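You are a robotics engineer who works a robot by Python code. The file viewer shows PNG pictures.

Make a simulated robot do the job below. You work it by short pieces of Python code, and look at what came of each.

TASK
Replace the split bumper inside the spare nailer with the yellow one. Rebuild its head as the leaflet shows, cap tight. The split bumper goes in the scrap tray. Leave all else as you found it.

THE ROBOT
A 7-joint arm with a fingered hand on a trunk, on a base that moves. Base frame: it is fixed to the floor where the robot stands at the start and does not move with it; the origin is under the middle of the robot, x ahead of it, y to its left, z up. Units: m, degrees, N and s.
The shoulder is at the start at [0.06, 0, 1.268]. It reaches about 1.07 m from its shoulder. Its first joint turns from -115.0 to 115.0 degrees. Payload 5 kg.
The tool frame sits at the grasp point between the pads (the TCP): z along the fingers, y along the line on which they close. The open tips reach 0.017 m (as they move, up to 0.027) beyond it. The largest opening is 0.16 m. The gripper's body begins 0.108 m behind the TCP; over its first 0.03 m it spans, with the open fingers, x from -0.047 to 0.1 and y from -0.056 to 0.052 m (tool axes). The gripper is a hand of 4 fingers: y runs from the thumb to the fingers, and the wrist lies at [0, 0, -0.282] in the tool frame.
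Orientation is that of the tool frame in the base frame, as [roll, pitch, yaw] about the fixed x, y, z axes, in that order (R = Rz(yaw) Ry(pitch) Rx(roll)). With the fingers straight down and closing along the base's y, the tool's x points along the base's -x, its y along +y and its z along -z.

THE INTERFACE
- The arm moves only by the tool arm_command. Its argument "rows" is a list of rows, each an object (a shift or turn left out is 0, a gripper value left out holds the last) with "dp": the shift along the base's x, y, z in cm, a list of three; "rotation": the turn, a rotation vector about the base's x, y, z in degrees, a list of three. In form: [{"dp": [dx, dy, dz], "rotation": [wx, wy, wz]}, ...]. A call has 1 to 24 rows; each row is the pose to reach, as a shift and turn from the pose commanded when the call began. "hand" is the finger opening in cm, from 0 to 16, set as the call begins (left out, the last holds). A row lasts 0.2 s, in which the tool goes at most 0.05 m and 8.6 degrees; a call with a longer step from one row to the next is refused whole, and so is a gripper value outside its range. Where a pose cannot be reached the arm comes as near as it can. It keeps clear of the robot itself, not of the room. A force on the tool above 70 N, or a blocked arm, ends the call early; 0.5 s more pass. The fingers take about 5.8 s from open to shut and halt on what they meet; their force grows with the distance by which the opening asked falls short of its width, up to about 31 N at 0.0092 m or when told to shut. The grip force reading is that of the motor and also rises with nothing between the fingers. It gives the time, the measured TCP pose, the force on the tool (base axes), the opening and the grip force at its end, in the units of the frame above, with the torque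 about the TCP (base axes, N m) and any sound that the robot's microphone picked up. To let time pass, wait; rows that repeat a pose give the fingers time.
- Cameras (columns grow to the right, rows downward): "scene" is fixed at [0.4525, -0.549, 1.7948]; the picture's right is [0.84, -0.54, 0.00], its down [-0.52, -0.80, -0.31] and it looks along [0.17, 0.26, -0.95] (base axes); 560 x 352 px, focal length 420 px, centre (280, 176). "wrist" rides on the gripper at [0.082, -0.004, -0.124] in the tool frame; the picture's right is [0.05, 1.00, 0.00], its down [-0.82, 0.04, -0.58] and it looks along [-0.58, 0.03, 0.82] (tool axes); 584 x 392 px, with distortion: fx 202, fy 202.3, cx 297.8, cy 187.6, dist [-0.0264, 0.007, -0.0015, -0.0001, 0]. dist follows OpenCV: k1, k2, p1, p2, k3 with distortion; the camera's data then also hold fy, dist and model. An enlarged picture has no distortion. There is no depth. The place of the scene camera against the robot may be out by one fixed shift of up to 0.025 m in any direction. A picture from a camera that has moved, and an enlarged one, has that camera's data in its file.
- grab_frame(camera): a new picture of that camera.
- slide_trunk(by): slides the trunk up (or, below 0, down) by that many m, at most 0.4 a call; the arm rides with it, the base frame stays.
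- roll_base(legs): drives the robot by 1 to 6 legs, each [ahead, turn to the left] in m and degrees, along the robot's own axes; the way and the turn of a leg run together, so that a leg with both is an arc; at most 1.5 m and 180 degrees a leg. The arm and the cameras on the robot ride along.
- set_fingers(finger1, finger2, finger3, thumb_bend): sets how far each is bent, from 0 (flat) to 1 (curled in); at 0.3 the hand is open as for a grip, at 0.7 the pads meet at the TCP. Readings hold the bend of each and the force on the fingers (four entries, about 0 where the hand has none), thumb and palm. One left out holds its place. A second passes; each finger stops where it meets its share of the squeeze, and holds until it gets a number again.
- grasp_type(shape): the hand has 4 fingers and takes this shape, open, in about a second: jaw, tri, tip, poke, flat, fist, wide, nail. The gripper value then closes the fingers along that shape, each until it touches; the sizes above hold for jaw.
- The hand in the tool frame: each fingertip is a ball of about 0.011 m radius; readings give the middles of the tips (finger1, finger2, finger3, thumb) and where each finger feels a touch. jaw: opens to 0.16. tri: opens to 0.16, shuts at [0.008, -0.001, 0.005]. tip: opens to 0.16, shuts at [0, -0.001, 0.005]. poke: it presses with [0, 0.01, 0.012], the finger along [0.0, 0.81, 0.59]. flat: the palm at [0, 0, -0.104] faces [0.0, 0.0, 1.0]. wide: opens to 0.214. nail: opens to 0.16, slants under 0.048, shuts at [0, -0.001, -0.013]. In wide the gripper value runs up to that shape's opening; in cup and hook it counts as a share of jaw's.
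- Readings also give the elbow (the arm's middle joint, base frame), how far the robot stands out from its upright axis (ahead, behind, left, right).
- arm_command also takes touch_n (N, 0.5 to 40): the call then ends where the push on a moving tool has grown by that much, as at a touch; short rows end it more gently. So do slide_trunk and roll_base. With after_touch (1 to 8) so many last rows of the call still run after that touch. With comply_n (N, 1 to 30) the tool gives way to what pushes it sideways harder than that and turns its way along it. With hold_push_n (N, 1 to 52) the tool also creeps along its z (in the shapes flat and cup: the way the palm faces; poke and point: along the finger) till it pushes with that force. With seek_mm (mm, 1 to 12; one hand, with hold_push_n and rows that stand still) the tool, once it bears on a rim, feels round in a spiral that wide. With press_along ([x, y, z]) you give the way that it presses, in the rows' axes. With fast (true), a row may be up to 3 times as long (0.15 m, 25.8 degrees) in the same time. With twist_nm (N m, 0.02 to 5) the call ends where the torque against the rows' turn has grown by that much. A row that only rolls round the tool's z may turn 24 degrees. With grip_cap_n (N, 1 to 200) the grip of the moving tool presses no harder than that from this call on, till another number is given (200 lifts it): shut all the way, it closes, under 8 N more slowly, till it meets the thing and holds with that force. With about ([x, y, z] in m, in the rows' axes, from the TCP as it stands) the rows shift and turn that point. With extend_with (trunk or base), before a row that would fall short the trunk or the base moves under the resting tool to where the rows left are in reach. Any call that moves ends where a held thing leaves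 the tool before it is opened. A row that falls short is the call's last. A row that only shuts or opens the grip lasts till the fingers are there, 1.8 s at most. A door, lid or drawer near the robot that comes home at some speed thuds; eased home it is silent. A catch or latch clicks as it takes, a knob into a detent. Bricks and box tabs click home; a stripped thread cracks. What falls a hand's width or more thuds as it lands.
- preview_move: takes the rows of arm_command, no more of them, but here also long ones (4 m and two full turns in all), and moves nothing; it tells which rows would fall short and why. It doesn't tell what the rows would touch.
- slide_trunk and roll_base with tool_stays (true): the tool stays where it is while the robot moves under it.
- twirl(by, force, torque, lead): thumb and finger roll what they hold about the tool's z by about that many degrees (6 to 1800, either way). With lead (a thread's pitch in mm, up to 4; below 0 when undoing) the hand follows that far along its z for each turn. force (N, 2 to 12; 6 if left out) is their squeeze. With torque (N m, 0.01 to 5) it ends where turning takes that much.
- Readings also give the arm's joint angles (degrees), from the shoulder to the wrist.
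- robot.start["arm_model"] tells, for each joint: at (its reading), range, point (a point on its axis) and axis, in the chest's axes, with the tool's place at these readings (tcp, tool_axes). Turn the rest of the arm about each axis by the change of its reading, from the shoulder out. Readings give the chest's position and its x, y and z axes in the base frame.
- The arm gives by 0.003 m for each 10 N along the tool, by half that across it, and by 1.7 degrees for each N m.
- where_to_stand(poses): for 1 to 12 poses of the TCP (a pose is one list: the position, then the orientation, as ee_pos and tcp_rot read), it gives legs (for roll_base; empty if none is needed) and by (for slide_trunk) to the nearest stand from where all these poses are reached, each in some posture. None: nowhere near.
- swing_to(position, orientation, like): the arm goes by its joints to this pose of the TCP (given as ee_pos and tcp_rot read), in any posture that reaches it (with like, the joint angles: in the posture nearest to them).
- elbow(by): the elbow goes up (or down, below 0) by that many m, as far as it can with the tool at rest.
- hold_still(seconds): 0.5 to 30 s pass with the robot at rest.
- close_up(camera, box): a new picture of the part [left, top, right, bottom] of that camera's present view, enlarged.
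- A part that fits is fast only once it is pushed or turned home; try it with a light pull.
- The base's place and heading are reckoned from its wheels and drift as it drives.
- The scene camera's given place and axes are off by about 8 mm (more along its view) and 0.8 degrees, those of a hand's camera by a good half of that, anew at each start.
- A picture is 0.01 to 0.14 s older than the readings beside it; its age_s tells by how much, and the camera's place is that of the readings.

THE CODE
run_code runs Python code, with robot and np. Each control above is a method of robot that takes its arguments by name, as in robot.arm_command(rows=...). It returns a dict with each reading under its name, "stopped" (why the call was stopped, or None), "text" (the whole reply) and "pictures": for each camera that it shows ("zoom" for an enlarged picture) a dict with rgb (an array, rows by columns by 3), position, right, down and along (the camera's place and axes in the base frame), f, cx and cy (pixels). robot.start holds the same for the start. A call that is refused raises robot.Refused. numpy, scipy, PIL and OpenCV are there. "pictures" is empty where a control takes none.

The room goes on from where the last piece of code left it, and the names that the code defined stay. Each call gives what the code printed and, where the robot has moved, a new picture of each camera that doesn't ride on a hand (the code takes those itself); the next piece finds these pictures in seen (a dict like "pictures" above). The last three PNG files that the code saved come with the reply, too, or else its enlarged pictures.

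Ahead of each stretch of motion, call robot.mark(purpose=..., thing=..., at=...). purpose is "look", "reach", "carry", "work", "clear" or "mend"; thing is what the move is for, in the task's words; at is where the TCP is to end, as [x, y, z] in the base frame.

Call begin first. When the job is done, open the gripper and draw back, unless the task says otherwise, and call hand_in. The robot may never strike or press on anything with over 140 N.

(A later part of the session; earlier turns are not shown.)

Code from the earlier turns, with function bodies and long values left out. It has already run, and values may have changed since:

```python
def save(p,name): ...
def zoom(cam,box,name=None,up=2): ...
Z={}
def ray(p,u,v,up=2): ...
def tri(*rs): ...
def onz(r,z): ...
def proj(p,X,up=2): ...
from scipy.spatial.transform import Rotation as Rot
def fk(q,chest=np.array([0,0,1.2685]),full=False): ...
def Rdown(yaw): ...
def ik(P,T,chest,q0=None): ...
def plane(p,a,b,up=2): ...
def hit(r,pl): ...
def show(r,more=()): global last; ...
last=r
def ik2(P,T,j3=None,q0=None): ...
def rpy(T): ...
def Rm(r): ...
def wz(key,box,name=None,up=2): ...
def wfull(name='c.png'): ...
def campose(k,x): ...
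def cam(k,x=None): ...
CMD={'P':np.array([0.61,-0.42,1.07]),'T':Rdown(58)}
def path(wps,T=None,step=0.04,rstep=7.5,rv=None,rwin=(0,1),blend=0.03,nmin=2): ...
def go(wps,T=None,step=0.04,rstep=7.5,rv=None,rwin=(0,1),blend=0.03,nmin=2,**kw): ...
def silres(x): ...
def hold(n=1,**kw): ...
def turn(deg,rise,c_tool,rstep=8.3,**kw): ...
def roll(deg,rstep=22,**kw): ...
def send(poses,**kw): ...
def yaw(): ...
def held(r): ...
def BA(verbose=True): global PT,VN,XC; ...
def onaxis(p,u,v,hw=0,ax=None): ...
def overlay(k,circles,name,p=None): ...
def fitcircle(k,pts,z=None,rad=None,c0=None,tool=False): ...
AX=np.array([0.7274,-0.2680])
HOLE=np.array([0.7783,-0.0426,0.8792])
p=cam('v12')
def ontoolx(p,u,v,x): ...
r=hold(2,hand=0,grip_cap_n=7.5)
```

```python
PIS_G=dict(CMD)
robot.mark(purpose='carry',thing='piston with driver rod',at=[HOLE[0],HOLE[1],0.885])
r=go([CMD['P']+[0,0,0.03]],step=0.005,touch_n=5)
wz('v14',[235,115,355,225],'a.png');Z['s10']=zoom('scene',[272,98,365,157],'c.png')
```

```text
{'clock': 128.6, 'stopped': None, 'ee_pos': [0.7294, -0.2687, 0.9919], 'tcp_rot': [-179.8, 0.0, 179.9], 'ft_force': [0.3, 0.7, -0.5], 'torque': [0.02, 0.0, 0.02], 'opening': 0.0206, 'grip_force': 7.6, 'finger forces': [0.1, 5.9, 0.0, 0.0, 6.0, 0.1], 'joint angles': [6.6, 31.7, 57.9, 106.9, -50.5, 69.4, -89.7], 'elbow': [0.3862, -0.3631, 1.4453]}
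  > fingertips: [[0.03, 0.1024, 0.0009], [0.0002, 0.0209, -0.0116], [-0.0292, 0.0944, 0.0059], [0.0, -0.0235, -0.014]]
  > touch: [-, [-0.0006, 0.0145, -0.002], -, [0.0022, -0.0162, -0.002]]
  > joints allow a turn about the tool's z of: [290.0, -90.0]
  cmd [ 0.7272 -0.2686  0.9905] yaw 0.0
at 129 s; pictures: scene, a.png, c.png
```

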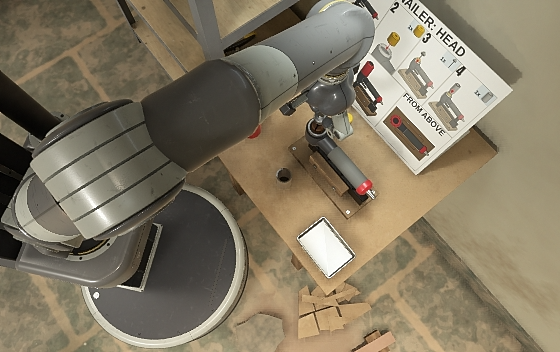

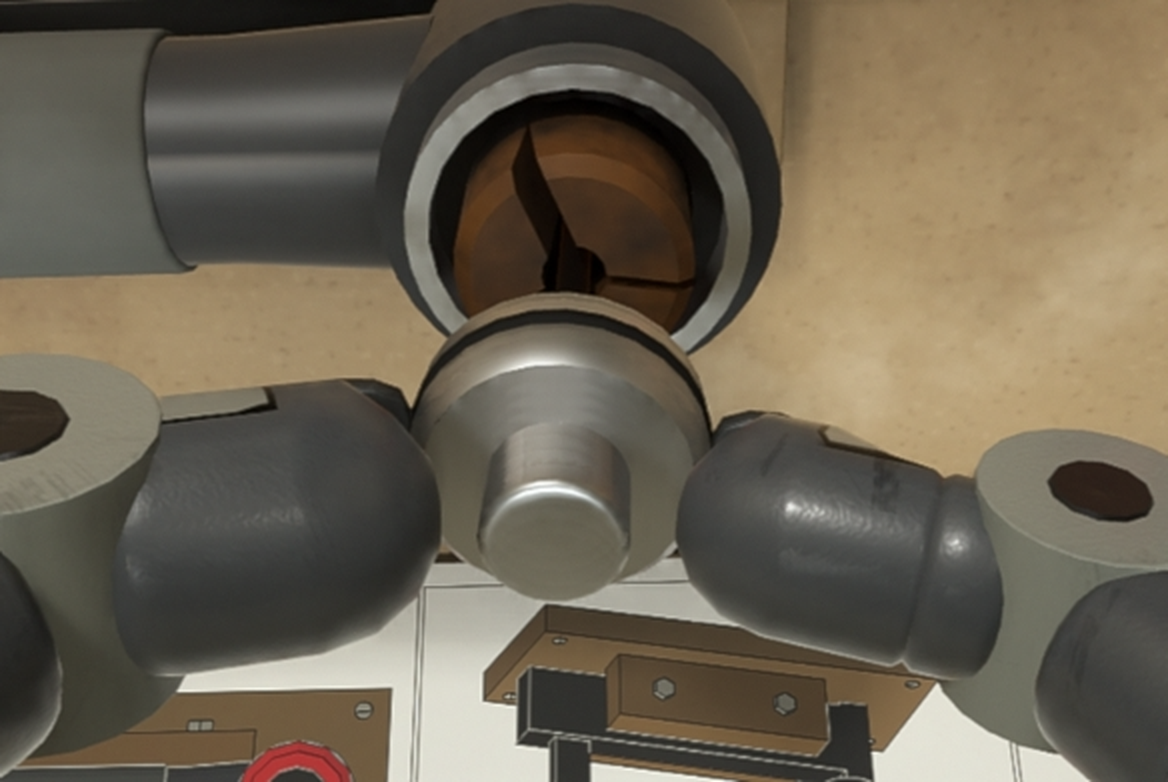

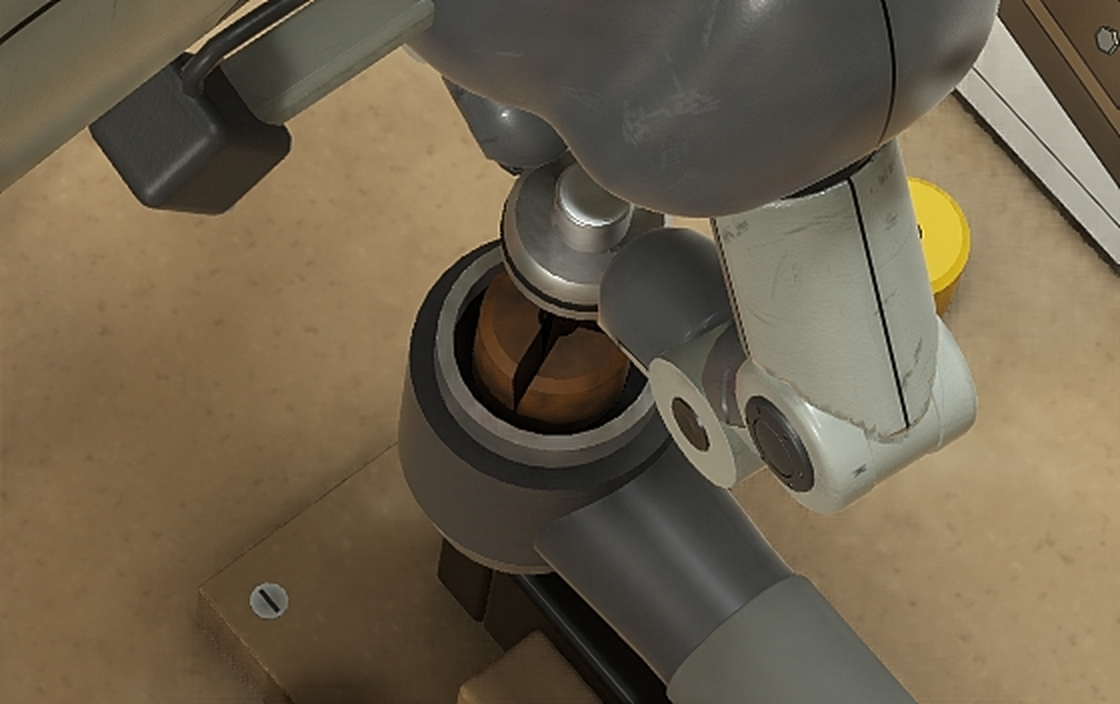

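```python
r=go([CMD['P']+[0,0,0.055]],step=0.01)
wz('v15',[235,105,355,205],'a.png');Z['s12']=zoom('scene',[272,90,365,149],'c.png')
```

```text
{'clock': 130.5, 'stopped': None, 'ee_pos': [0.7283, -0.2677, 1.0463], 'tcp_rot': [-179.8, 0.0, 179.9], 'ft_force': [-0.6, 0.2, -0.4], 'torque': [-0.01, -0.01, 0.0], 'opening': 0.0206, 'grip_force': 7.8, 'finger forces': [0.0, 5.9, 0.0, 0.1, 6.0, 0.1], 'joint angles': [8.9, 27.3, 60.6, 103.5, -47.8, 76.4, -95.9], 'elbow': [0.3644, -0.347, 1.4632]}
  > fingertips: [[0.03, 0.1024, 0.0009], [0.0002, 0.0209, -0.0116], [-0.0292, 0.0944, 0.0059], [0.0, -0.0235, -0.014]]
  > touch: [-, [-0.0008, 0.0142, -0.0033], -, [0.002, -0.0161, -0.001]]
  > joints allow a turn about the tool's z of: [290.0, -80.0]
  cmd [ 0.7272 -0.2686  1.0455] yaw 0.0
at 130 s; pictures: scene, a.png, c.png
```

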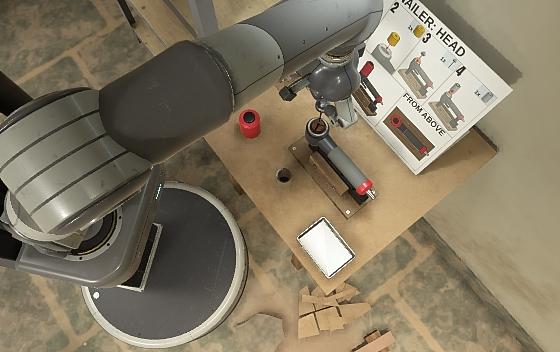

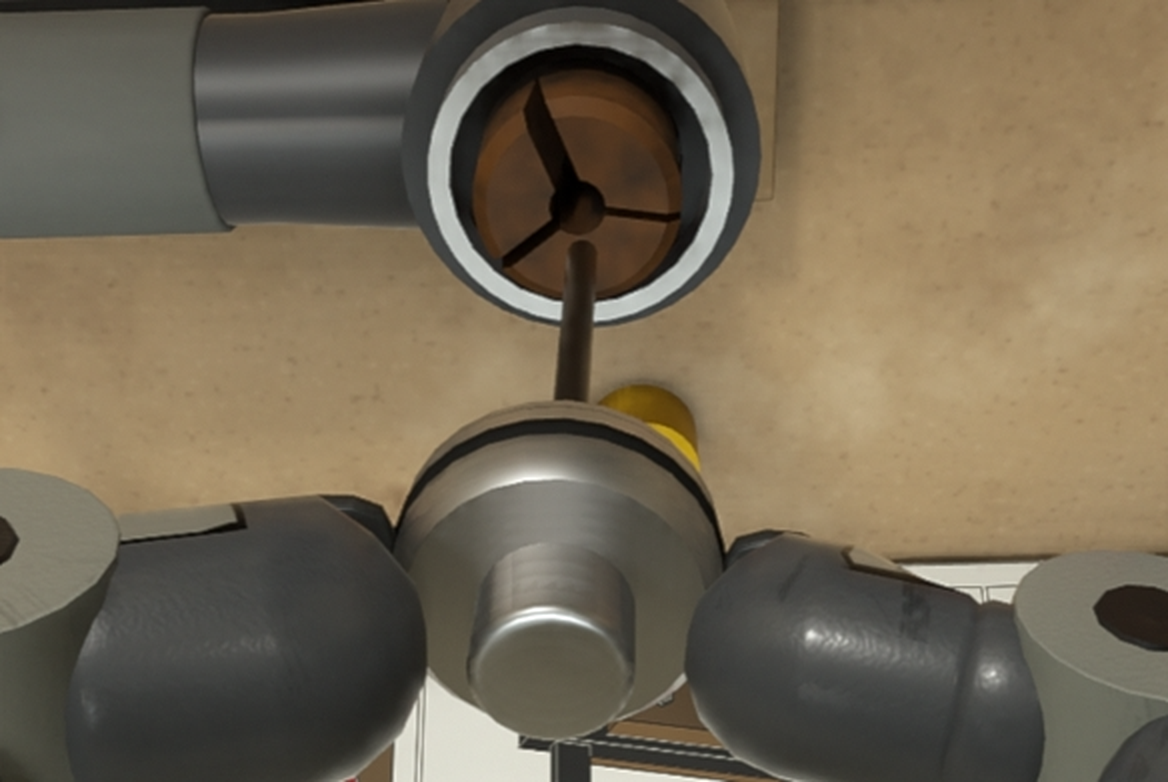

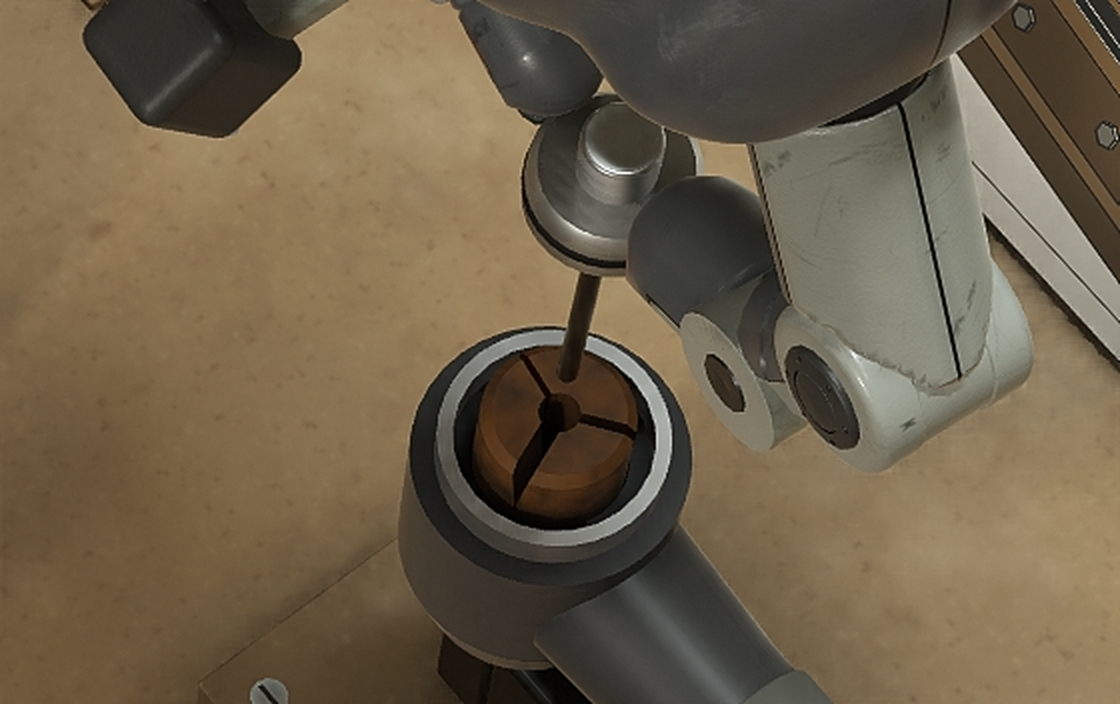

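```python
pw,ps=cam('v15'),cam('s12')
res={}
for n,a,b in [('tip',(583,253),(567,372)),('knob',(551,673),(623,139)),('oldhole',(578,207),(559.5,411.5)),('neck',(580,177),(555,437))]:
    X,e=tri(ray(pw,*a),ray(ps,*b));res[n]=X;print(n,X,e,'tool',(pw['T'].T@(X-pw['P'])).round(4))
print(res['tip']-res['knob'])
print(onz(ray(ps,559.5,411.5),0.956),onz(ray(ps,555,437),0.9422))
CH=np.array(last['chest position']);CA=np.array(last['chest axes']).T
for yw in (60,75,88):print(yw,ik2((0.778,-0.043,0.885),Rdown(yw),60,last['joint angles']))
```

```text
tip [ 0.7285 -0.2668  0.9678] [0.0002, 0.0002] tool [-0.0002  0.0012  0.0785]
knob [ 0.7283 -0.2684  1.0606] [0.0003, 0.0003] tool [-0.     -0.0007 -0.0143]
oldhole [ 0.7278 -0.2678  0.9531] [0.0002, 0.0002] tool [0.0005 0.0002 0.0932]
neck [ 0.728  -0.2676  0.9411] [0.0, 0.0] tool [0.0003 0.0005 0.1052]
[ 0.0002  0.0016 -0.0928]
[ 0.7266 -0.2687  0.956 ] [ 0.7276 -0.268   0.9422]
60 (array([ -22.,   56.,   60.,   96.,  -74.,   73., -116.]), 0.0, array([ 0.54, -0.31,  1.33]))
75 (array([ -22.,   56.,   60.,   96.,  -74.,   73., -131.]), 0.0, array([ 0.54, -0.31,  1.33]))
88 (array([ -22.,   56.,   60.,   96.,  -74.,   73., -144.]), 0.0, array([ 0.54, -0.31,  1.33]))
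at 130 s; pictures: none, as the robot has not moved
```

```python
def align(d):
    d=np.array(d,float);d/=np.linalg.norm(d);ax=np.cross(d,[0,0,1.]);s=np.linalg.norm(ax)
    return np.eye(3) if s<1e-9 else Rot.from_rotvec(ax/s*np.arcsin(s)).as_matrix()
TIP=np.array([-0.0002,0.0012,0.0785]);RD=align([-0.0002,0.0019,0.0928])
T=Rdown(88)@RD;Pt=HOLE+[0,0,0.008]-T@TIP;print(Pt)
r=go([[Pt[0],Pt[1],1.04],Pt],T,step=0.025,rwin=(0,0.7),blend=0.055)
wz('v16',[245,105,345,205],'a.png');Z['s13']=zoom('scene',[236,15,329,85],'c.png');p=wfull('b.png')
```

```text
[ 0.77789204 -0.0426166   0.96570836]
{'clock': 134.7, 'stopped': None, 'ee_pos': [0.7793, -0.0428, 0.9664], 'tcp_rot': [-178.9, -0.1, -92.3], 'ft_force': [0.5, -0.7, -0.1], 'torque': [0.02, -0.02, -0.02], 'opening': 0.0206, 'grip_force': 6.9, 'finger forces': [0.1, 6.1, 0.0, 0.0, 6.1, 0.1], 'joint angles': [-20.1, 48.0, 63.1, 94.4, -69.5, 78.8, -149.9], 'elbow': [0.509, -0.3068, 1.3722]}
  > fingertips: [[0.03, 0.1024, 0.0009], [0.0002, 0.0209, -0.0116], [-0.0292, 0.0944, 0.0059], [0.0, -0.0235, -0.014]]
  > touch: [-, [-0.0006, 0.0137, -0.0027], -, [0.0018, -0.0162, -0.0018]]
  > joints allow a turn about the tool's z of: [360.0, -20.0]
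  cmd [ 0.7779 -0.0426  0.9657] yaw 88.0
at 135 s; pictures: scene, a.png, c.png, b.png
```

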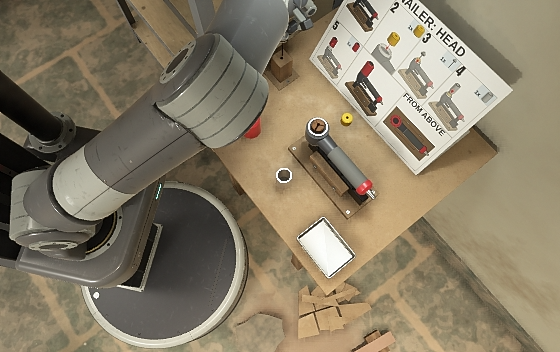

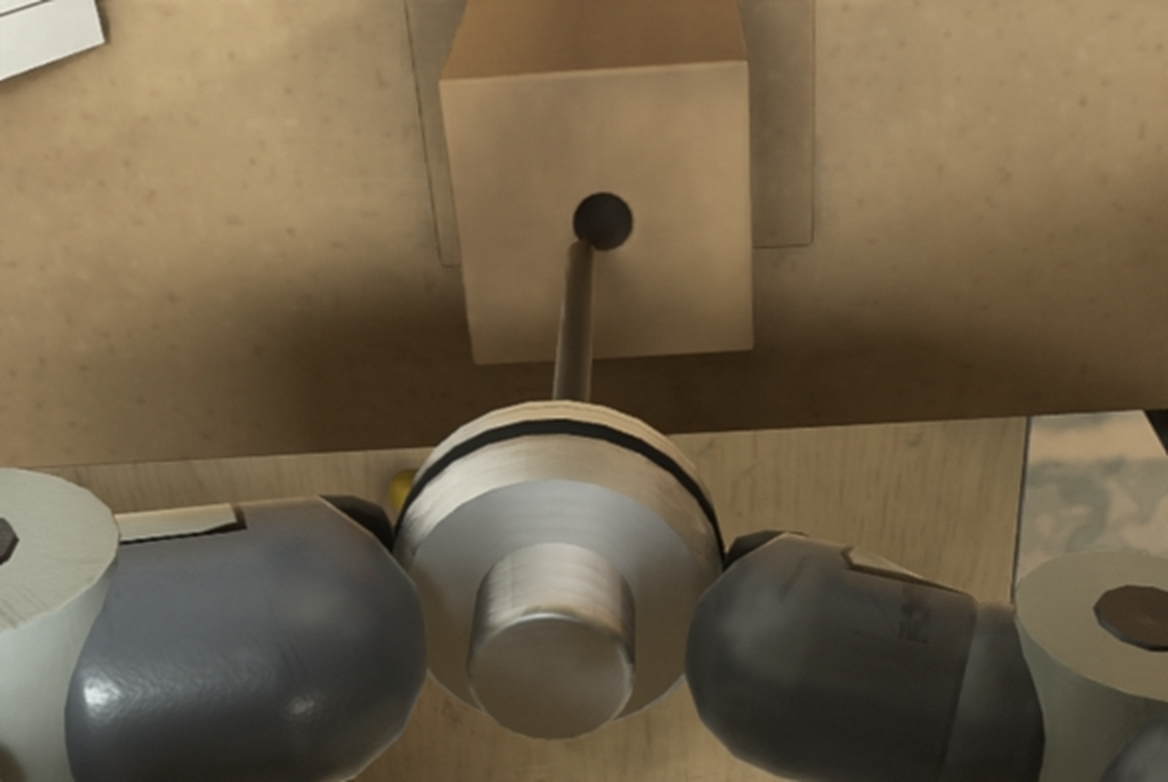

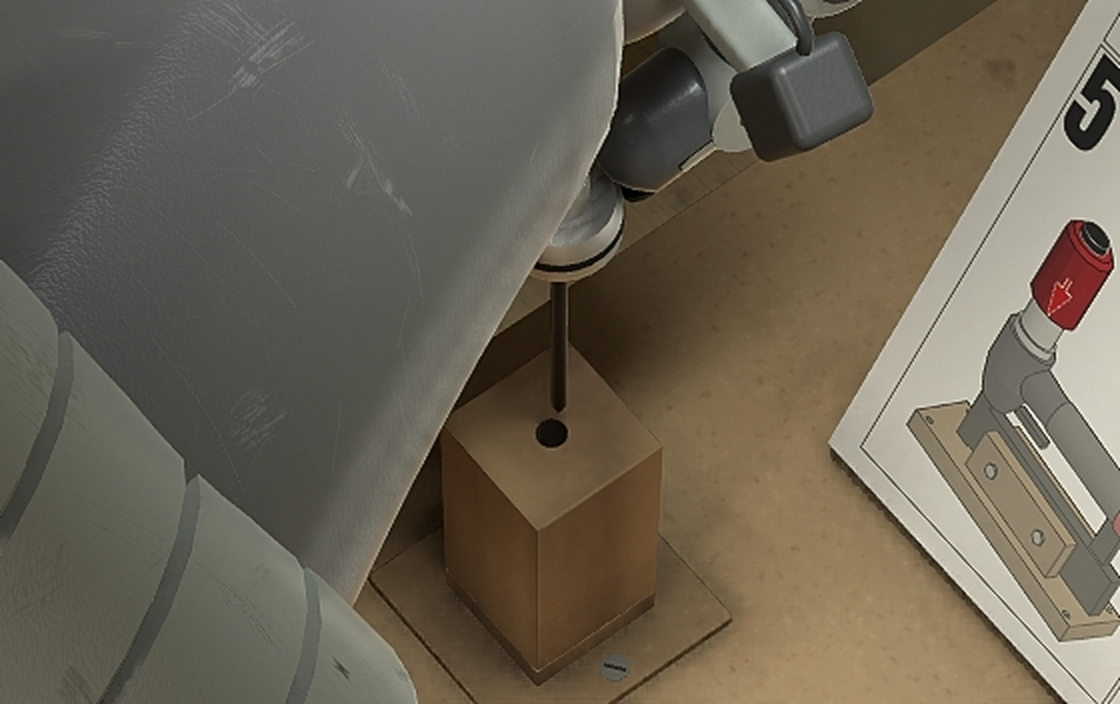

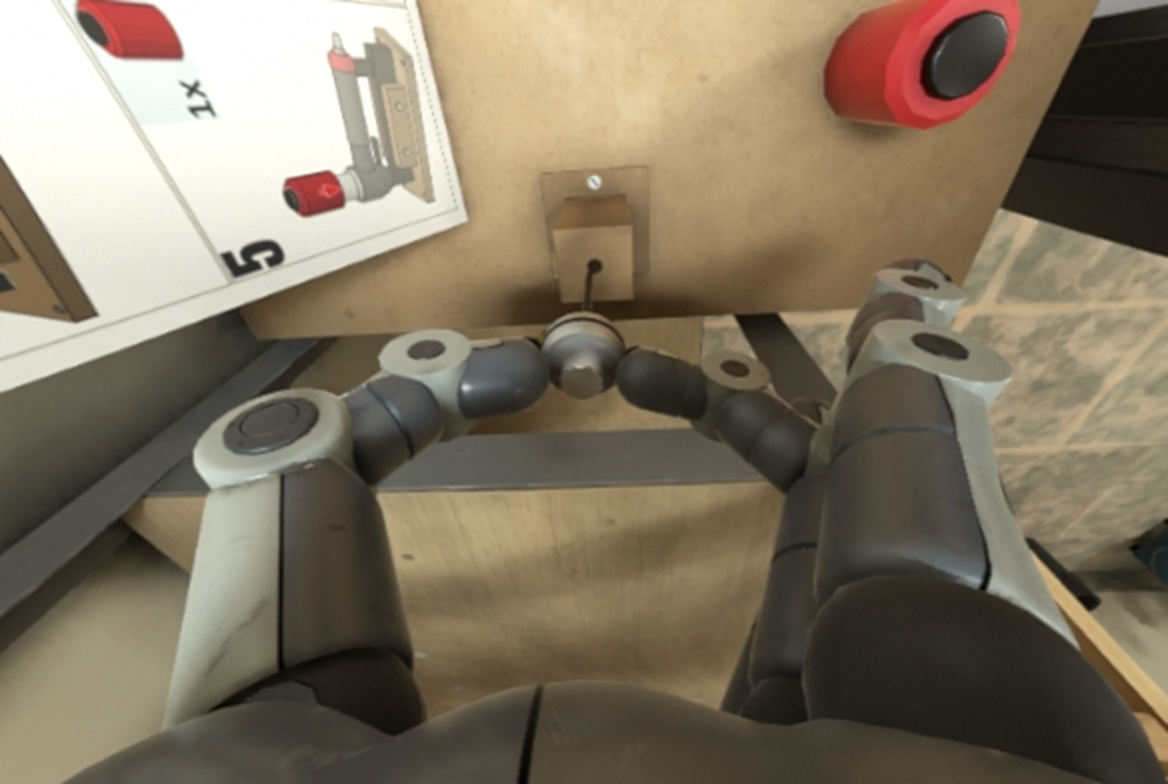

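```python
pw,ps=cam('v16'),cam('s13')
tipw=pw['P']+pw['T']@TIP
print('tip model',tipw,'proj',proj(pw,tipw),proj(ps,tipw))
print('hole w',onz(ray(pw,603.5,221.5),0.8792),'hole s',onz(ray(ps,552,433),0.8792))
print('tri tip',tri(ray(pw,582,253),ray(ps,558.5,403)),'tri hole',tri(ray(pw,603.5,221.5),ray(ps,552,433)))
cs=[onz(ray(pw,*uv),0.8792) for uv in [(441,80),(748,61),(753,349),(475,365)]];print([np.linalg.norm(cs[i]-cs[i-1]).round(4) for i in range(4)],np.mean(cs,0))
print('tip s at z',onz(ray(ps,558.5,403),tipw[2]))
Z['s_old']=zoom('scene',[272,98,365,157],'c.png')
```

```text
tip model [ 0.7796095 -0.0427494  0.8878912] proj [583.62354558 256.87736204] [556.23185121 411.45574954]
hole w [ 0.7772 -0.0444  0.8792] hole s [ 0.7786 -0.0425  0.8792]
tri tip (array([ 0.7794, -0.0451,  0.8941]), [0.0007, 0.0007]) tri hole (array([ 0.7769, -0.0457,  0.8842]), [0.0005, 0.0005])
[np.float64(0.0399), np.float64(0.0392), np.float64(0.0396), np.float64(0.0396)] [ 0.77715  -0.044325  0.8792  ]
tip s at z [ 0.7815 -0.0409  0.8879]
at 135 s; pictures: c.png
```

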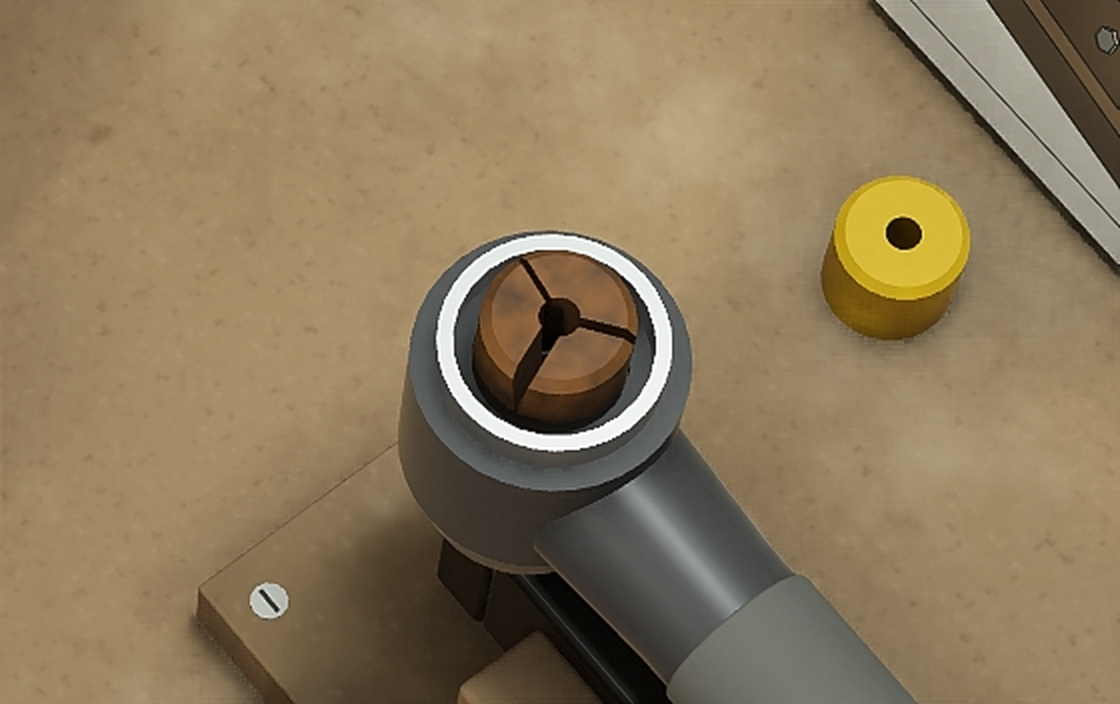

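```python
r=go([CMD['P']+[-0.0021,-0.0011,-0.0065]],step=0.003,nmin=3)
wz('v17',[245,105,345,205],'a.png');Z['s14']=zoom('scene',[236,30,329,89],'c.png')
```

```text
{'clock': 135.9, 'stopped': None, 'ee_pos': [0.7771, -0.0429, 0.9598], 'tcp_rot': [-178.8, -0.3, -92.4], 'ft_force': [-0.2, -0.3, -0.4], 'torque': [0.0, -0.03, 0.03], 'opening': 0.0206, 'grip_force': 6.9, 'finger forces': [0.0, 6.0, 0.1, 0.1, 6.1, 0.0], 'joint angles': [-19.8, 48.2, 63.1, 95.2, -69.6, 77.9, -149.1], 'elbow': [0.5105, -0.3126, 1.3717]}
  > fingertips: [[0.03, 0.1024, 0.0009], [0.0002, 0.0209, -0.0116], [-0.0292, 0.0944, 0.0059], [0.0, -0.0235, -0.014]]
  > touch: [-, [-0.0005, 0.0141, -0.0022], -, [0.0012, -0.0156, -0.0026]]
  > joints allow a turn about the tool's z of: [360.0, -20.0]
  cmd [ 0.7758 -0.0437  0.9592] yaw 88.0
at 136 s; pictures: scene, a.png, c.png
```

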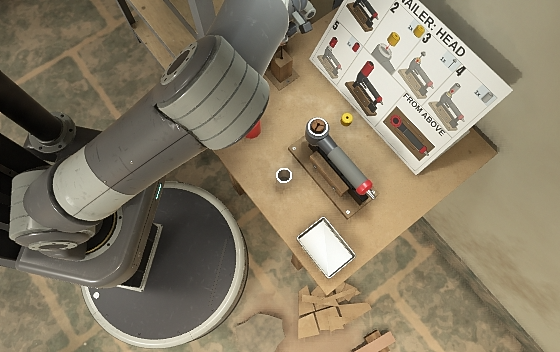

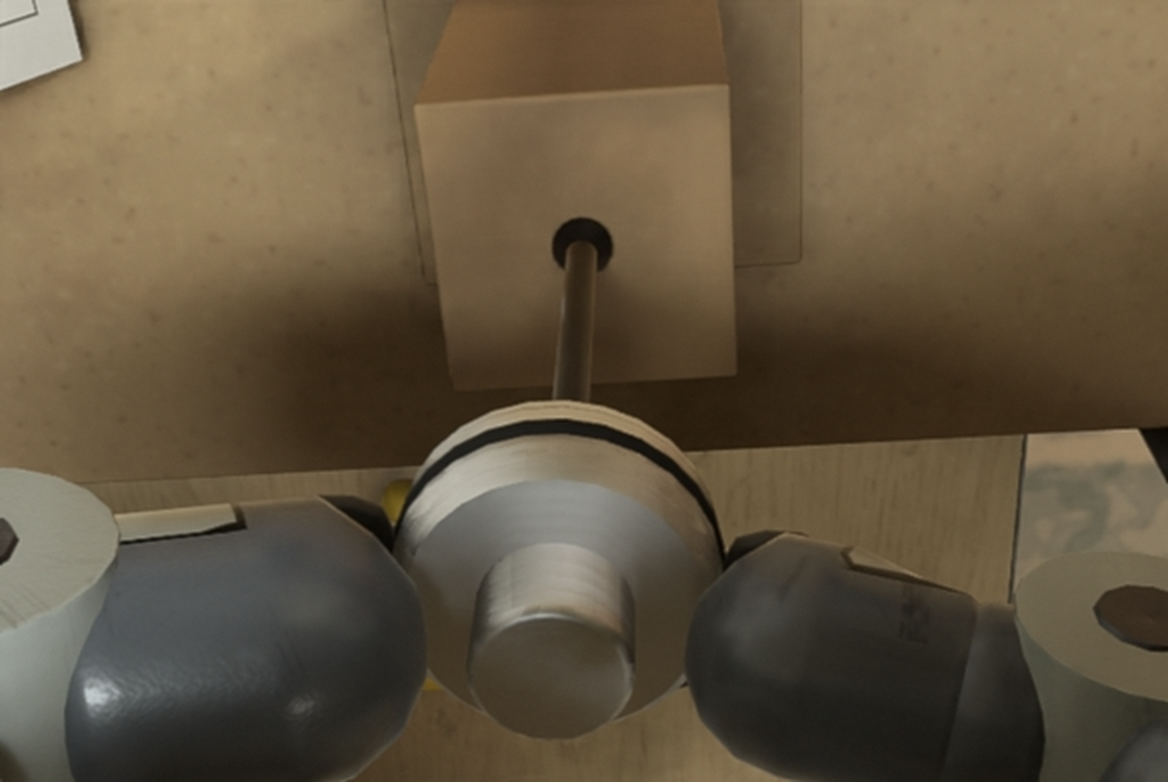

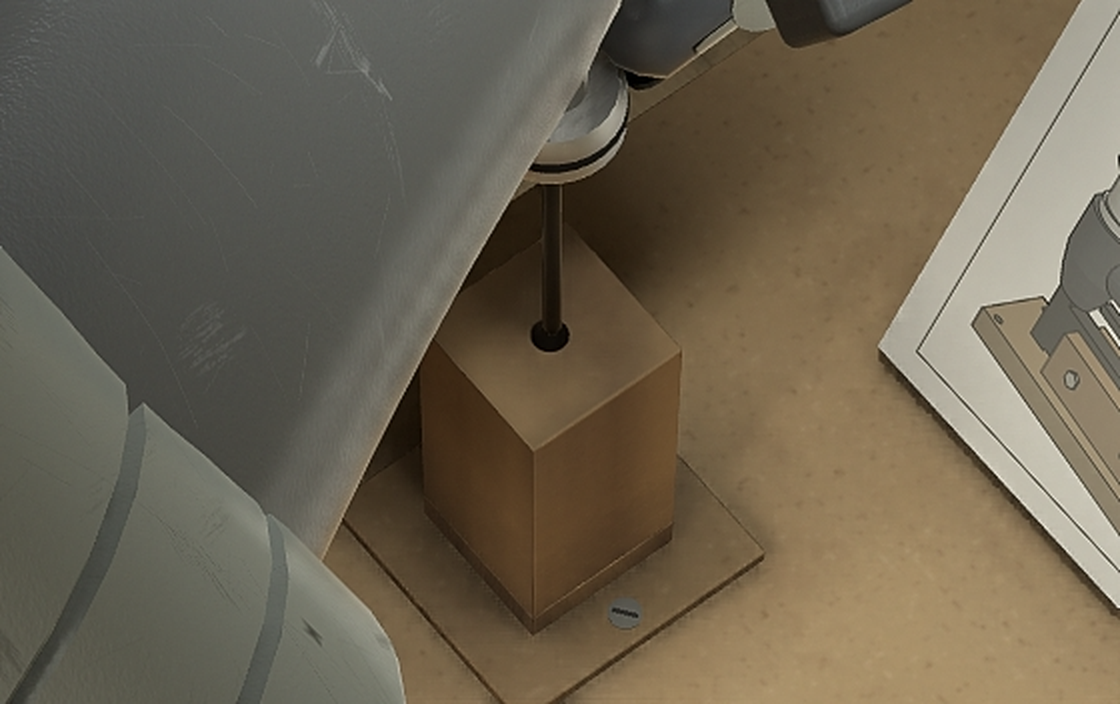

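```python
x,y=CMD['P'][:2]
ps_=[(np.array([x,y,z]),CMD['T']) for z in list(np.arange(0.956,0.8935,-0.005))+list(np.arange(0.893,0.8795,-0.0015))];print(len(ps_))
r=send(ps_,touch_n=2.5)
wz('v18',[235,115,355,225],'a.png');Z['s14']=zoom('scene',[236,30,329,89],'c.png')
```

```text
23
{'clock': 140.9, 'stopped': "stopped in row 23: the force on the tool changed by as much as was asked; the commanded pose now lies on the row's line, as far along as the tool got", 'ee_pos': [0.7759, -0.0439, 0.8843], 'tcp_rot': [-178.7, -0.1, -92.3], 'ft_force': [0.1, 0.8, 0.0], 'torque': [-0.03, 0.0, 0.05], 'opening': 0.0206, 'grip_force': 7.2, 'finger forces': [0.0, 6.7, 0.0, 0.0, 6.6, 0.0], 'joint angles': [-21.8, 54.4, 59.0, 97.4, -74.0, 70.7, -142.5], 'elbow': [0.5362, -0.311, 1.3379]}
  > fingertips: [[0.03, 0.1024, 0.0009], [0.0003, 0.0197, -0.0124], [-0.0292, 0.0944, 0.0059], [0.0, -0.0235, -0.014]]
  > touch: [-, [-0.0007, 0.0126, -0.0037], -, [0.0013, -0.0168, -0.0017]]
  > joints allow a turn about the tool's z of: [360.0, -30.0]
  cmd [ 0.7758 -0.0437  0.8843] yaw 88.0
at 141 s; pictures: scene, a.png, c.png
```

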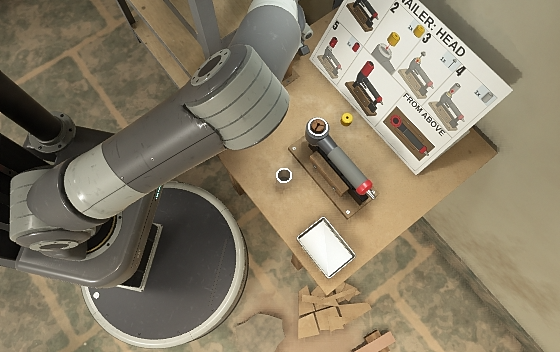

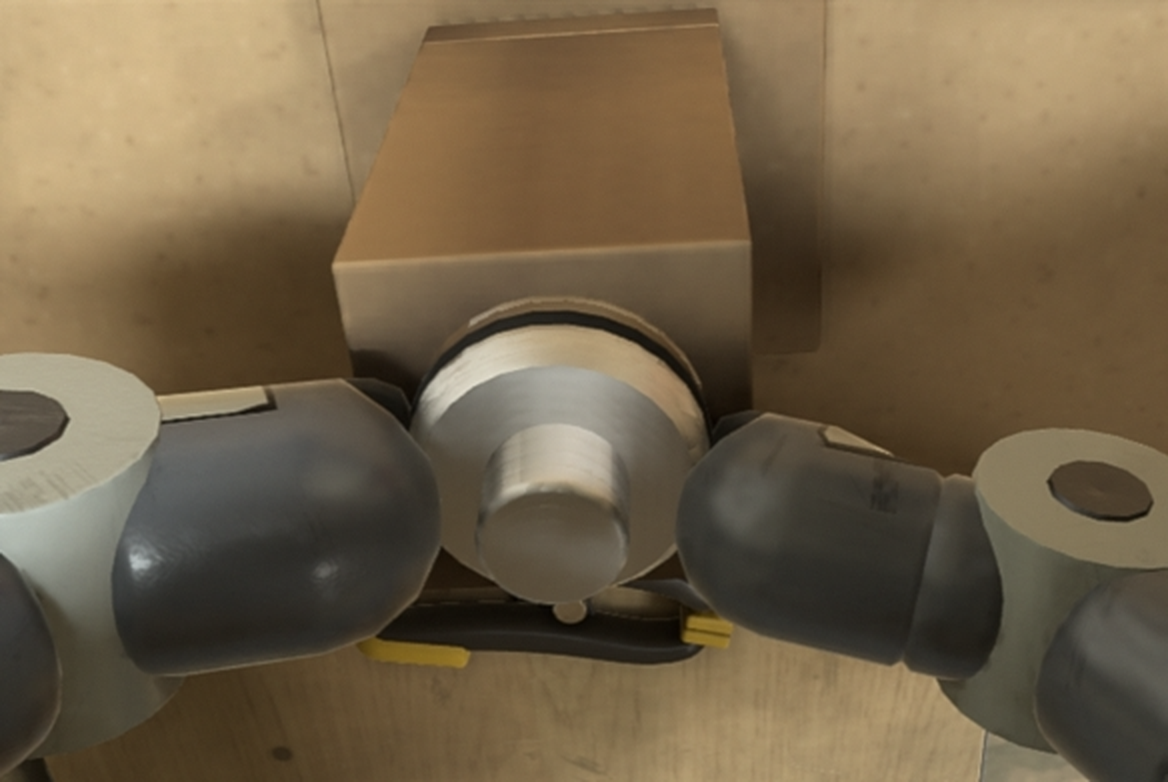

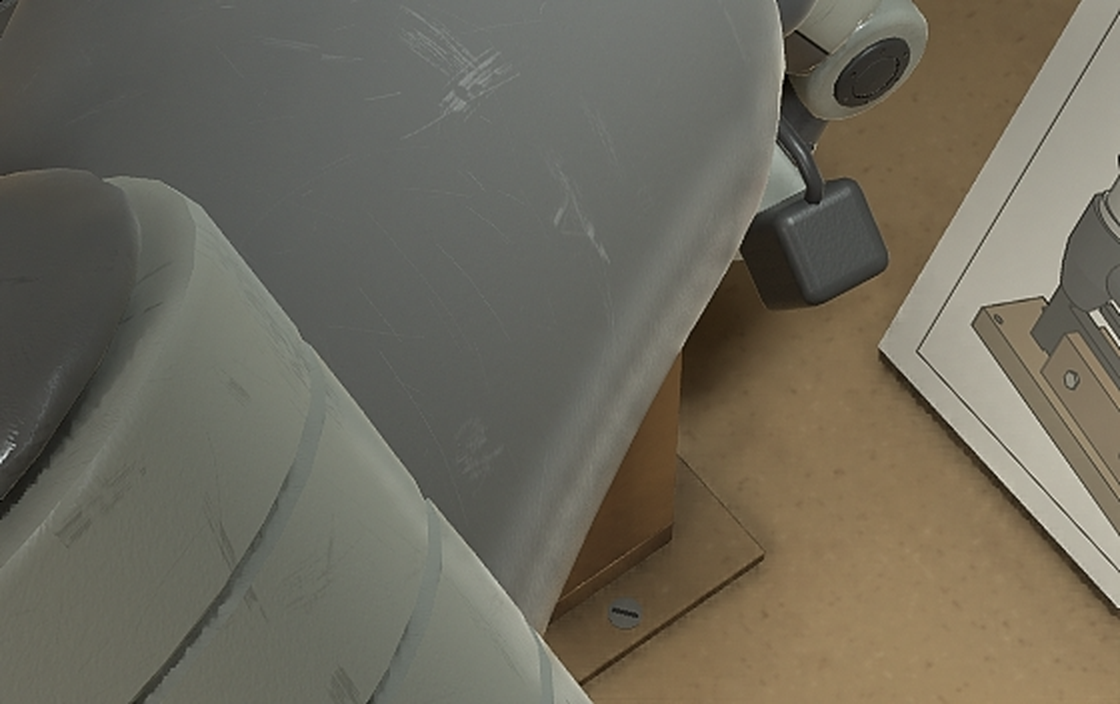

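```python
PIS_S=dict(CMD)
robot.mark(purpose='clear',thing='piston with driver rod',at=[0.776,-0.044,0.93])
r=hold(1,hand=3.6)
wz('pisdown',[235,115,355,225],'b.png')
robot.mark(purpose='reach',thing='split bumper',at=[0.7273,-0.268,0.9475])
r=go([[x,y,0.985],[0.7273,-0.268,0.99],[0.7273,-0.268,0.962]],Rdown(20),step=0.03,rwin=(0.15,0.9),blend=0.04)
wz('v19',[235,115,355,225],'a.png');Z['s_tray2']=zoom('scene',[275,195,400,290],'c.png')
```

```text
{'clock': 142.4, 'stopped': None, 'ee_pos': [0.7759, -0.0439, 0.8843], 'tcp_rot': [-178.7, -0.1, -92.3], 'ft_force': [0.2, -0.9, 0.1], 'torque': [-0.01, 0.05, 0.0], 'opening': 0.0357, 'grip_force': 0.0, 'finger forces': [0.0, 0.1, 0.0, 0.0, 0.0, 0.0], 'joint angles': [-21.8, 54.4, 59.0, 97.4, -74.0, 70.7, -142.5], 'elbow': [0.5362, -0.311, 1.3379]}
  > mean force: [0.1, -0.06, 0.05]
  > fingertips: [[0.0302, 0.1176, -0.0094], [0.0, 0.0275, -0.0123], [-0.0303, 0.1244, -0.0136], [0.0003, -0.0313, -0.014]]
  > joints allow a turn about the tool's z of: [360.0, -30.0]
  cmd [ 0.7758 -0.0437  0.8843] yaw 88.0
{'clock': 145.9, 'stopped': None, 'ee_pos': [0.7302, -0.2678, 0.9612], 'tcp_rot': [-179.9, 0.0, -160.1], 'ft_force': [-0.1, -0.1, -0.6], 'torque': [0.01, 0.01, 0.01], 'opening': 0.0361, 'grip_force': 0.0, 'finger forces': [0.1, 0.0, 0.1, 0.1, 0.0, 0.0], 'joint angles': [7.6, 36.6, 60.0, 108.4, -56.3, 67.5, -104.2], 'elbow': [0.3989, -0.3891, 1.428]}
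  > fingertips: [[0.0299, 0.1254, -0.015], [0.0, 0.0275, -0.0123], [-0.0296, 0.1241, -0.0147], [0.0003, -0.0313, -0.014]]
  > joints allow a turn about the tool's z of: [360.0, -70.0]
  cmd [ 0.7273 -0.268   0.962 ] yaw 20.0
at 146 s; pictures: scene, b.png, a.png, c.png
```

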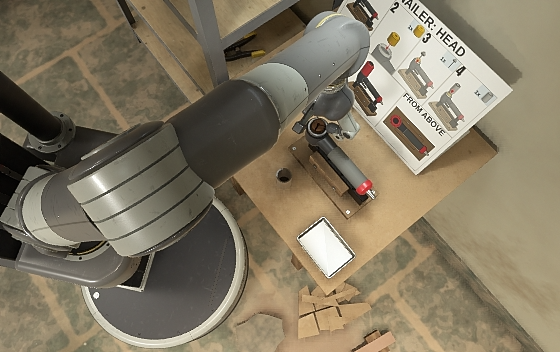

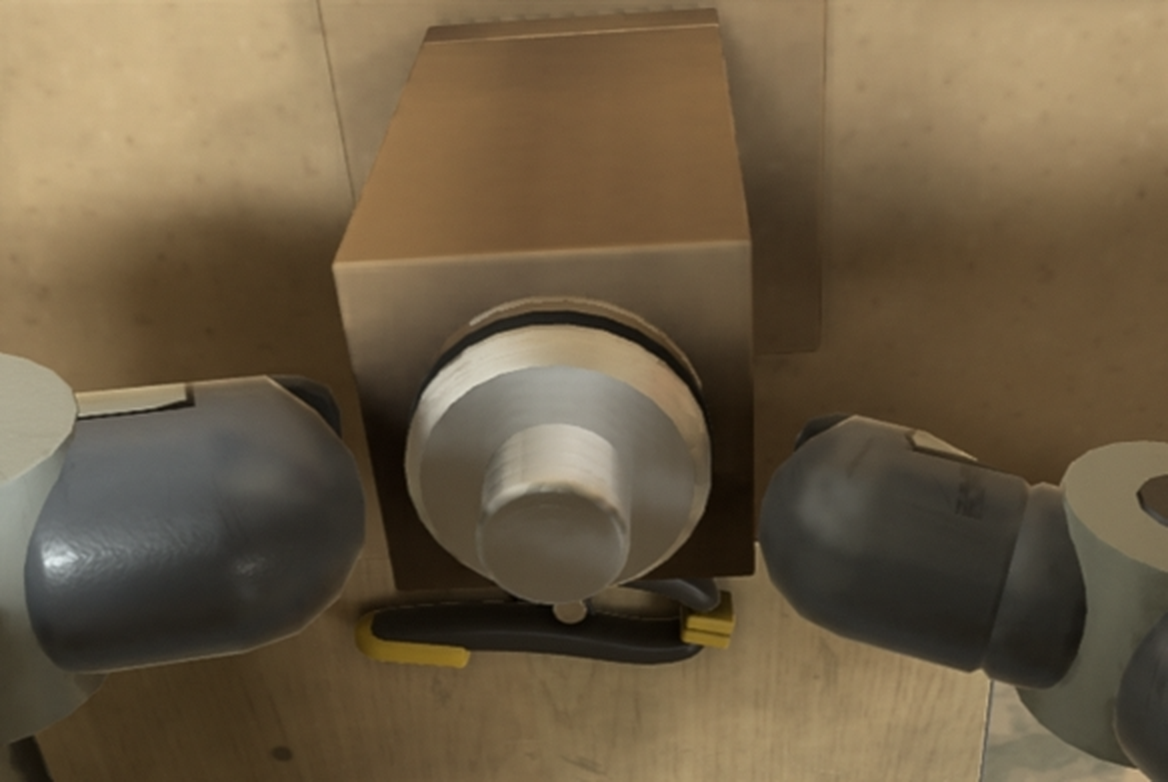

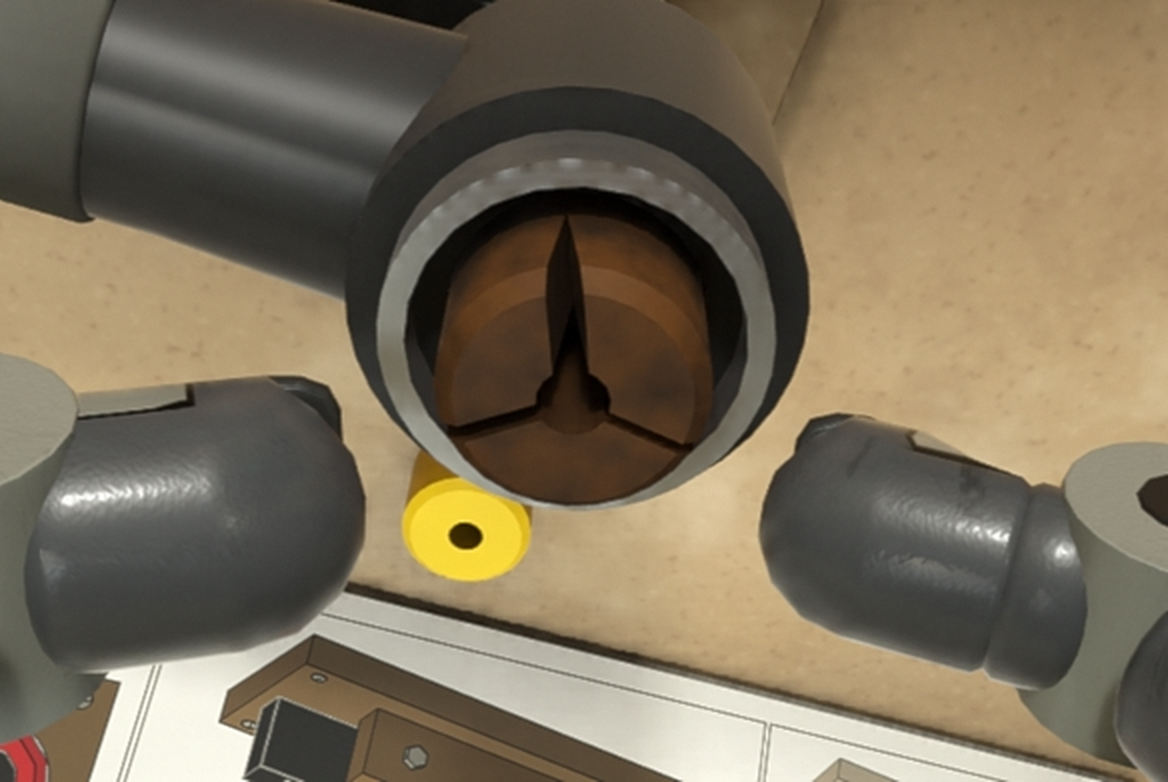

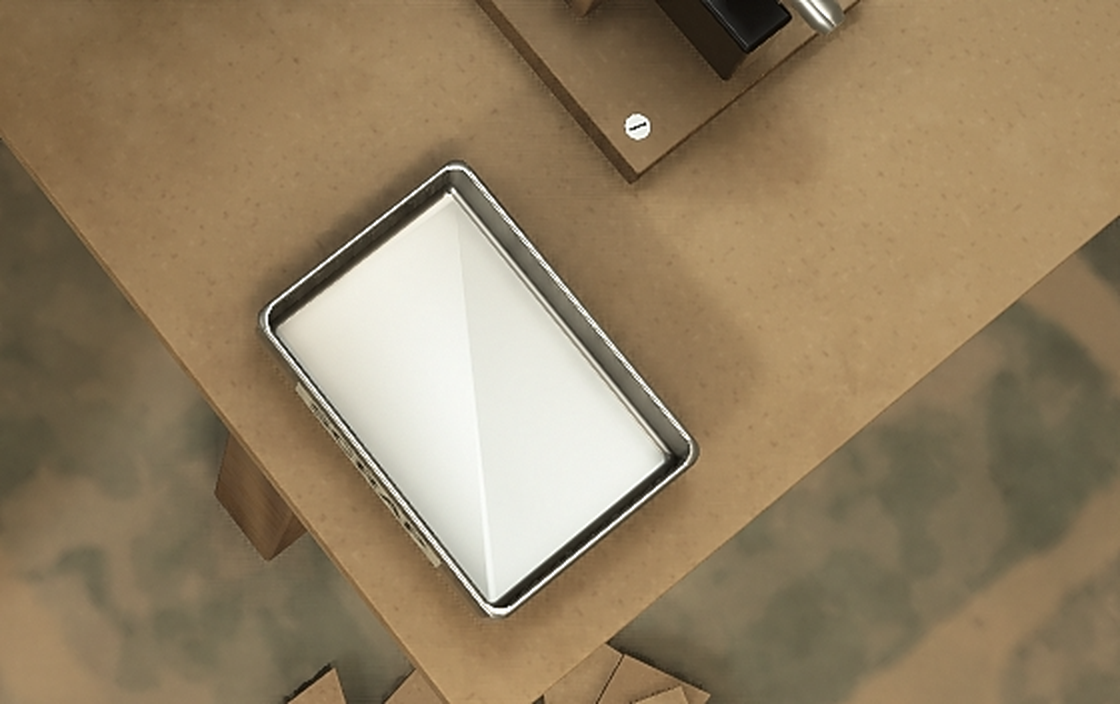

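```python
pw,ps=cam('v19'),cam('s_old')
Xh,e=tri(ray(pw,573,401),ray(ps,559.5,317));print(Xh,e,Xh-pw['P'])
print('neck',fitcircle('v19',[(376,330),(776,335),(577,157),(578,510),(395,410),(750,428)],rad=0.022,c0=0.94))
print('hole',onz(ray(pw,573,401),0.954)-pw['P'])
pt=cam('s_tray2');cs=np.array([onz(ray(pt,*uv),0.827) for uv in [(457,160),(698,455),(497,616),(258,320)]]);print(cs,cs.mean(0));TRAY=cs.mean(0)
p=cam('v19');print('knuckle',ontoolx(p,25,430,0.0))
```

```text
[ 0.7274 -0.2682  0.953 ] [0.0003, 0.0003] [-0.0028 -0.0004 -0.0082]
neck {'c': array([ 0.7268, -0.2684,  0.9424]), 'r': 0.022, 'rms': 0.00014, 'rel': array([-0.0034, -0.0006, -0.0188])}
hole [-0.0036 -0.0009 -0.0072]
[[ 0.6453 -0.4279  0.827 ]
 [ 0.6547 -0.5446  0.827 ]
 [ 0.5748 -0.5504  0.827 ]
 [ 0.564  -0.4358  0.827 ]] [ 0.6097   -0.489675  0.827   ]
knuckle [ 0.     -0.0548  0.0027]
at 146 s; pictures: none, as the robot has not moved
```

```python
r=go([[0.7255,-0.2680,0.955],[0.7255,-0.2680,0.948]],step=0.004,touch_n=3,blend=0.003)
wz('v20',[235,115,355,225],'a.png');
```

```text
{'clock': 147.4, 'stopped': None, 'ee_pos': [0.7277, -0.2683, 0.948], 'tcp_rot': [-180.0, 0.1, -160.0], 'ft_force': [0.1, 1.4, 0.3], 'torque': [0.01, 0.0, 0.03], 'opening': 0.0361, 'grip_force': 0.1, 'finger forces': [0.0, 0.1, 0.0, 0.1, 0.0, 0.0], 'joint angles': [7.1, 37.5, 59.0, 109.4, -57.0, 65.6, -102.7], 'elbow': [0.4059, -0.3925, 1.4237]}
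  > fingertips: [[0.0299, 0.1254, -0.015], [0.0, 0.0275, -0.0123], [-0.0296, 0.1241, -0.0147], [0.0003, -0.0313, -0.014]]
  > joints allow a turn about the tool's z of: [360.0, -70.0]
  cmd [ 0.7255 -0.268   0.948 ] yaw 20.0
at 147 s; pictures: scene, a.png
```

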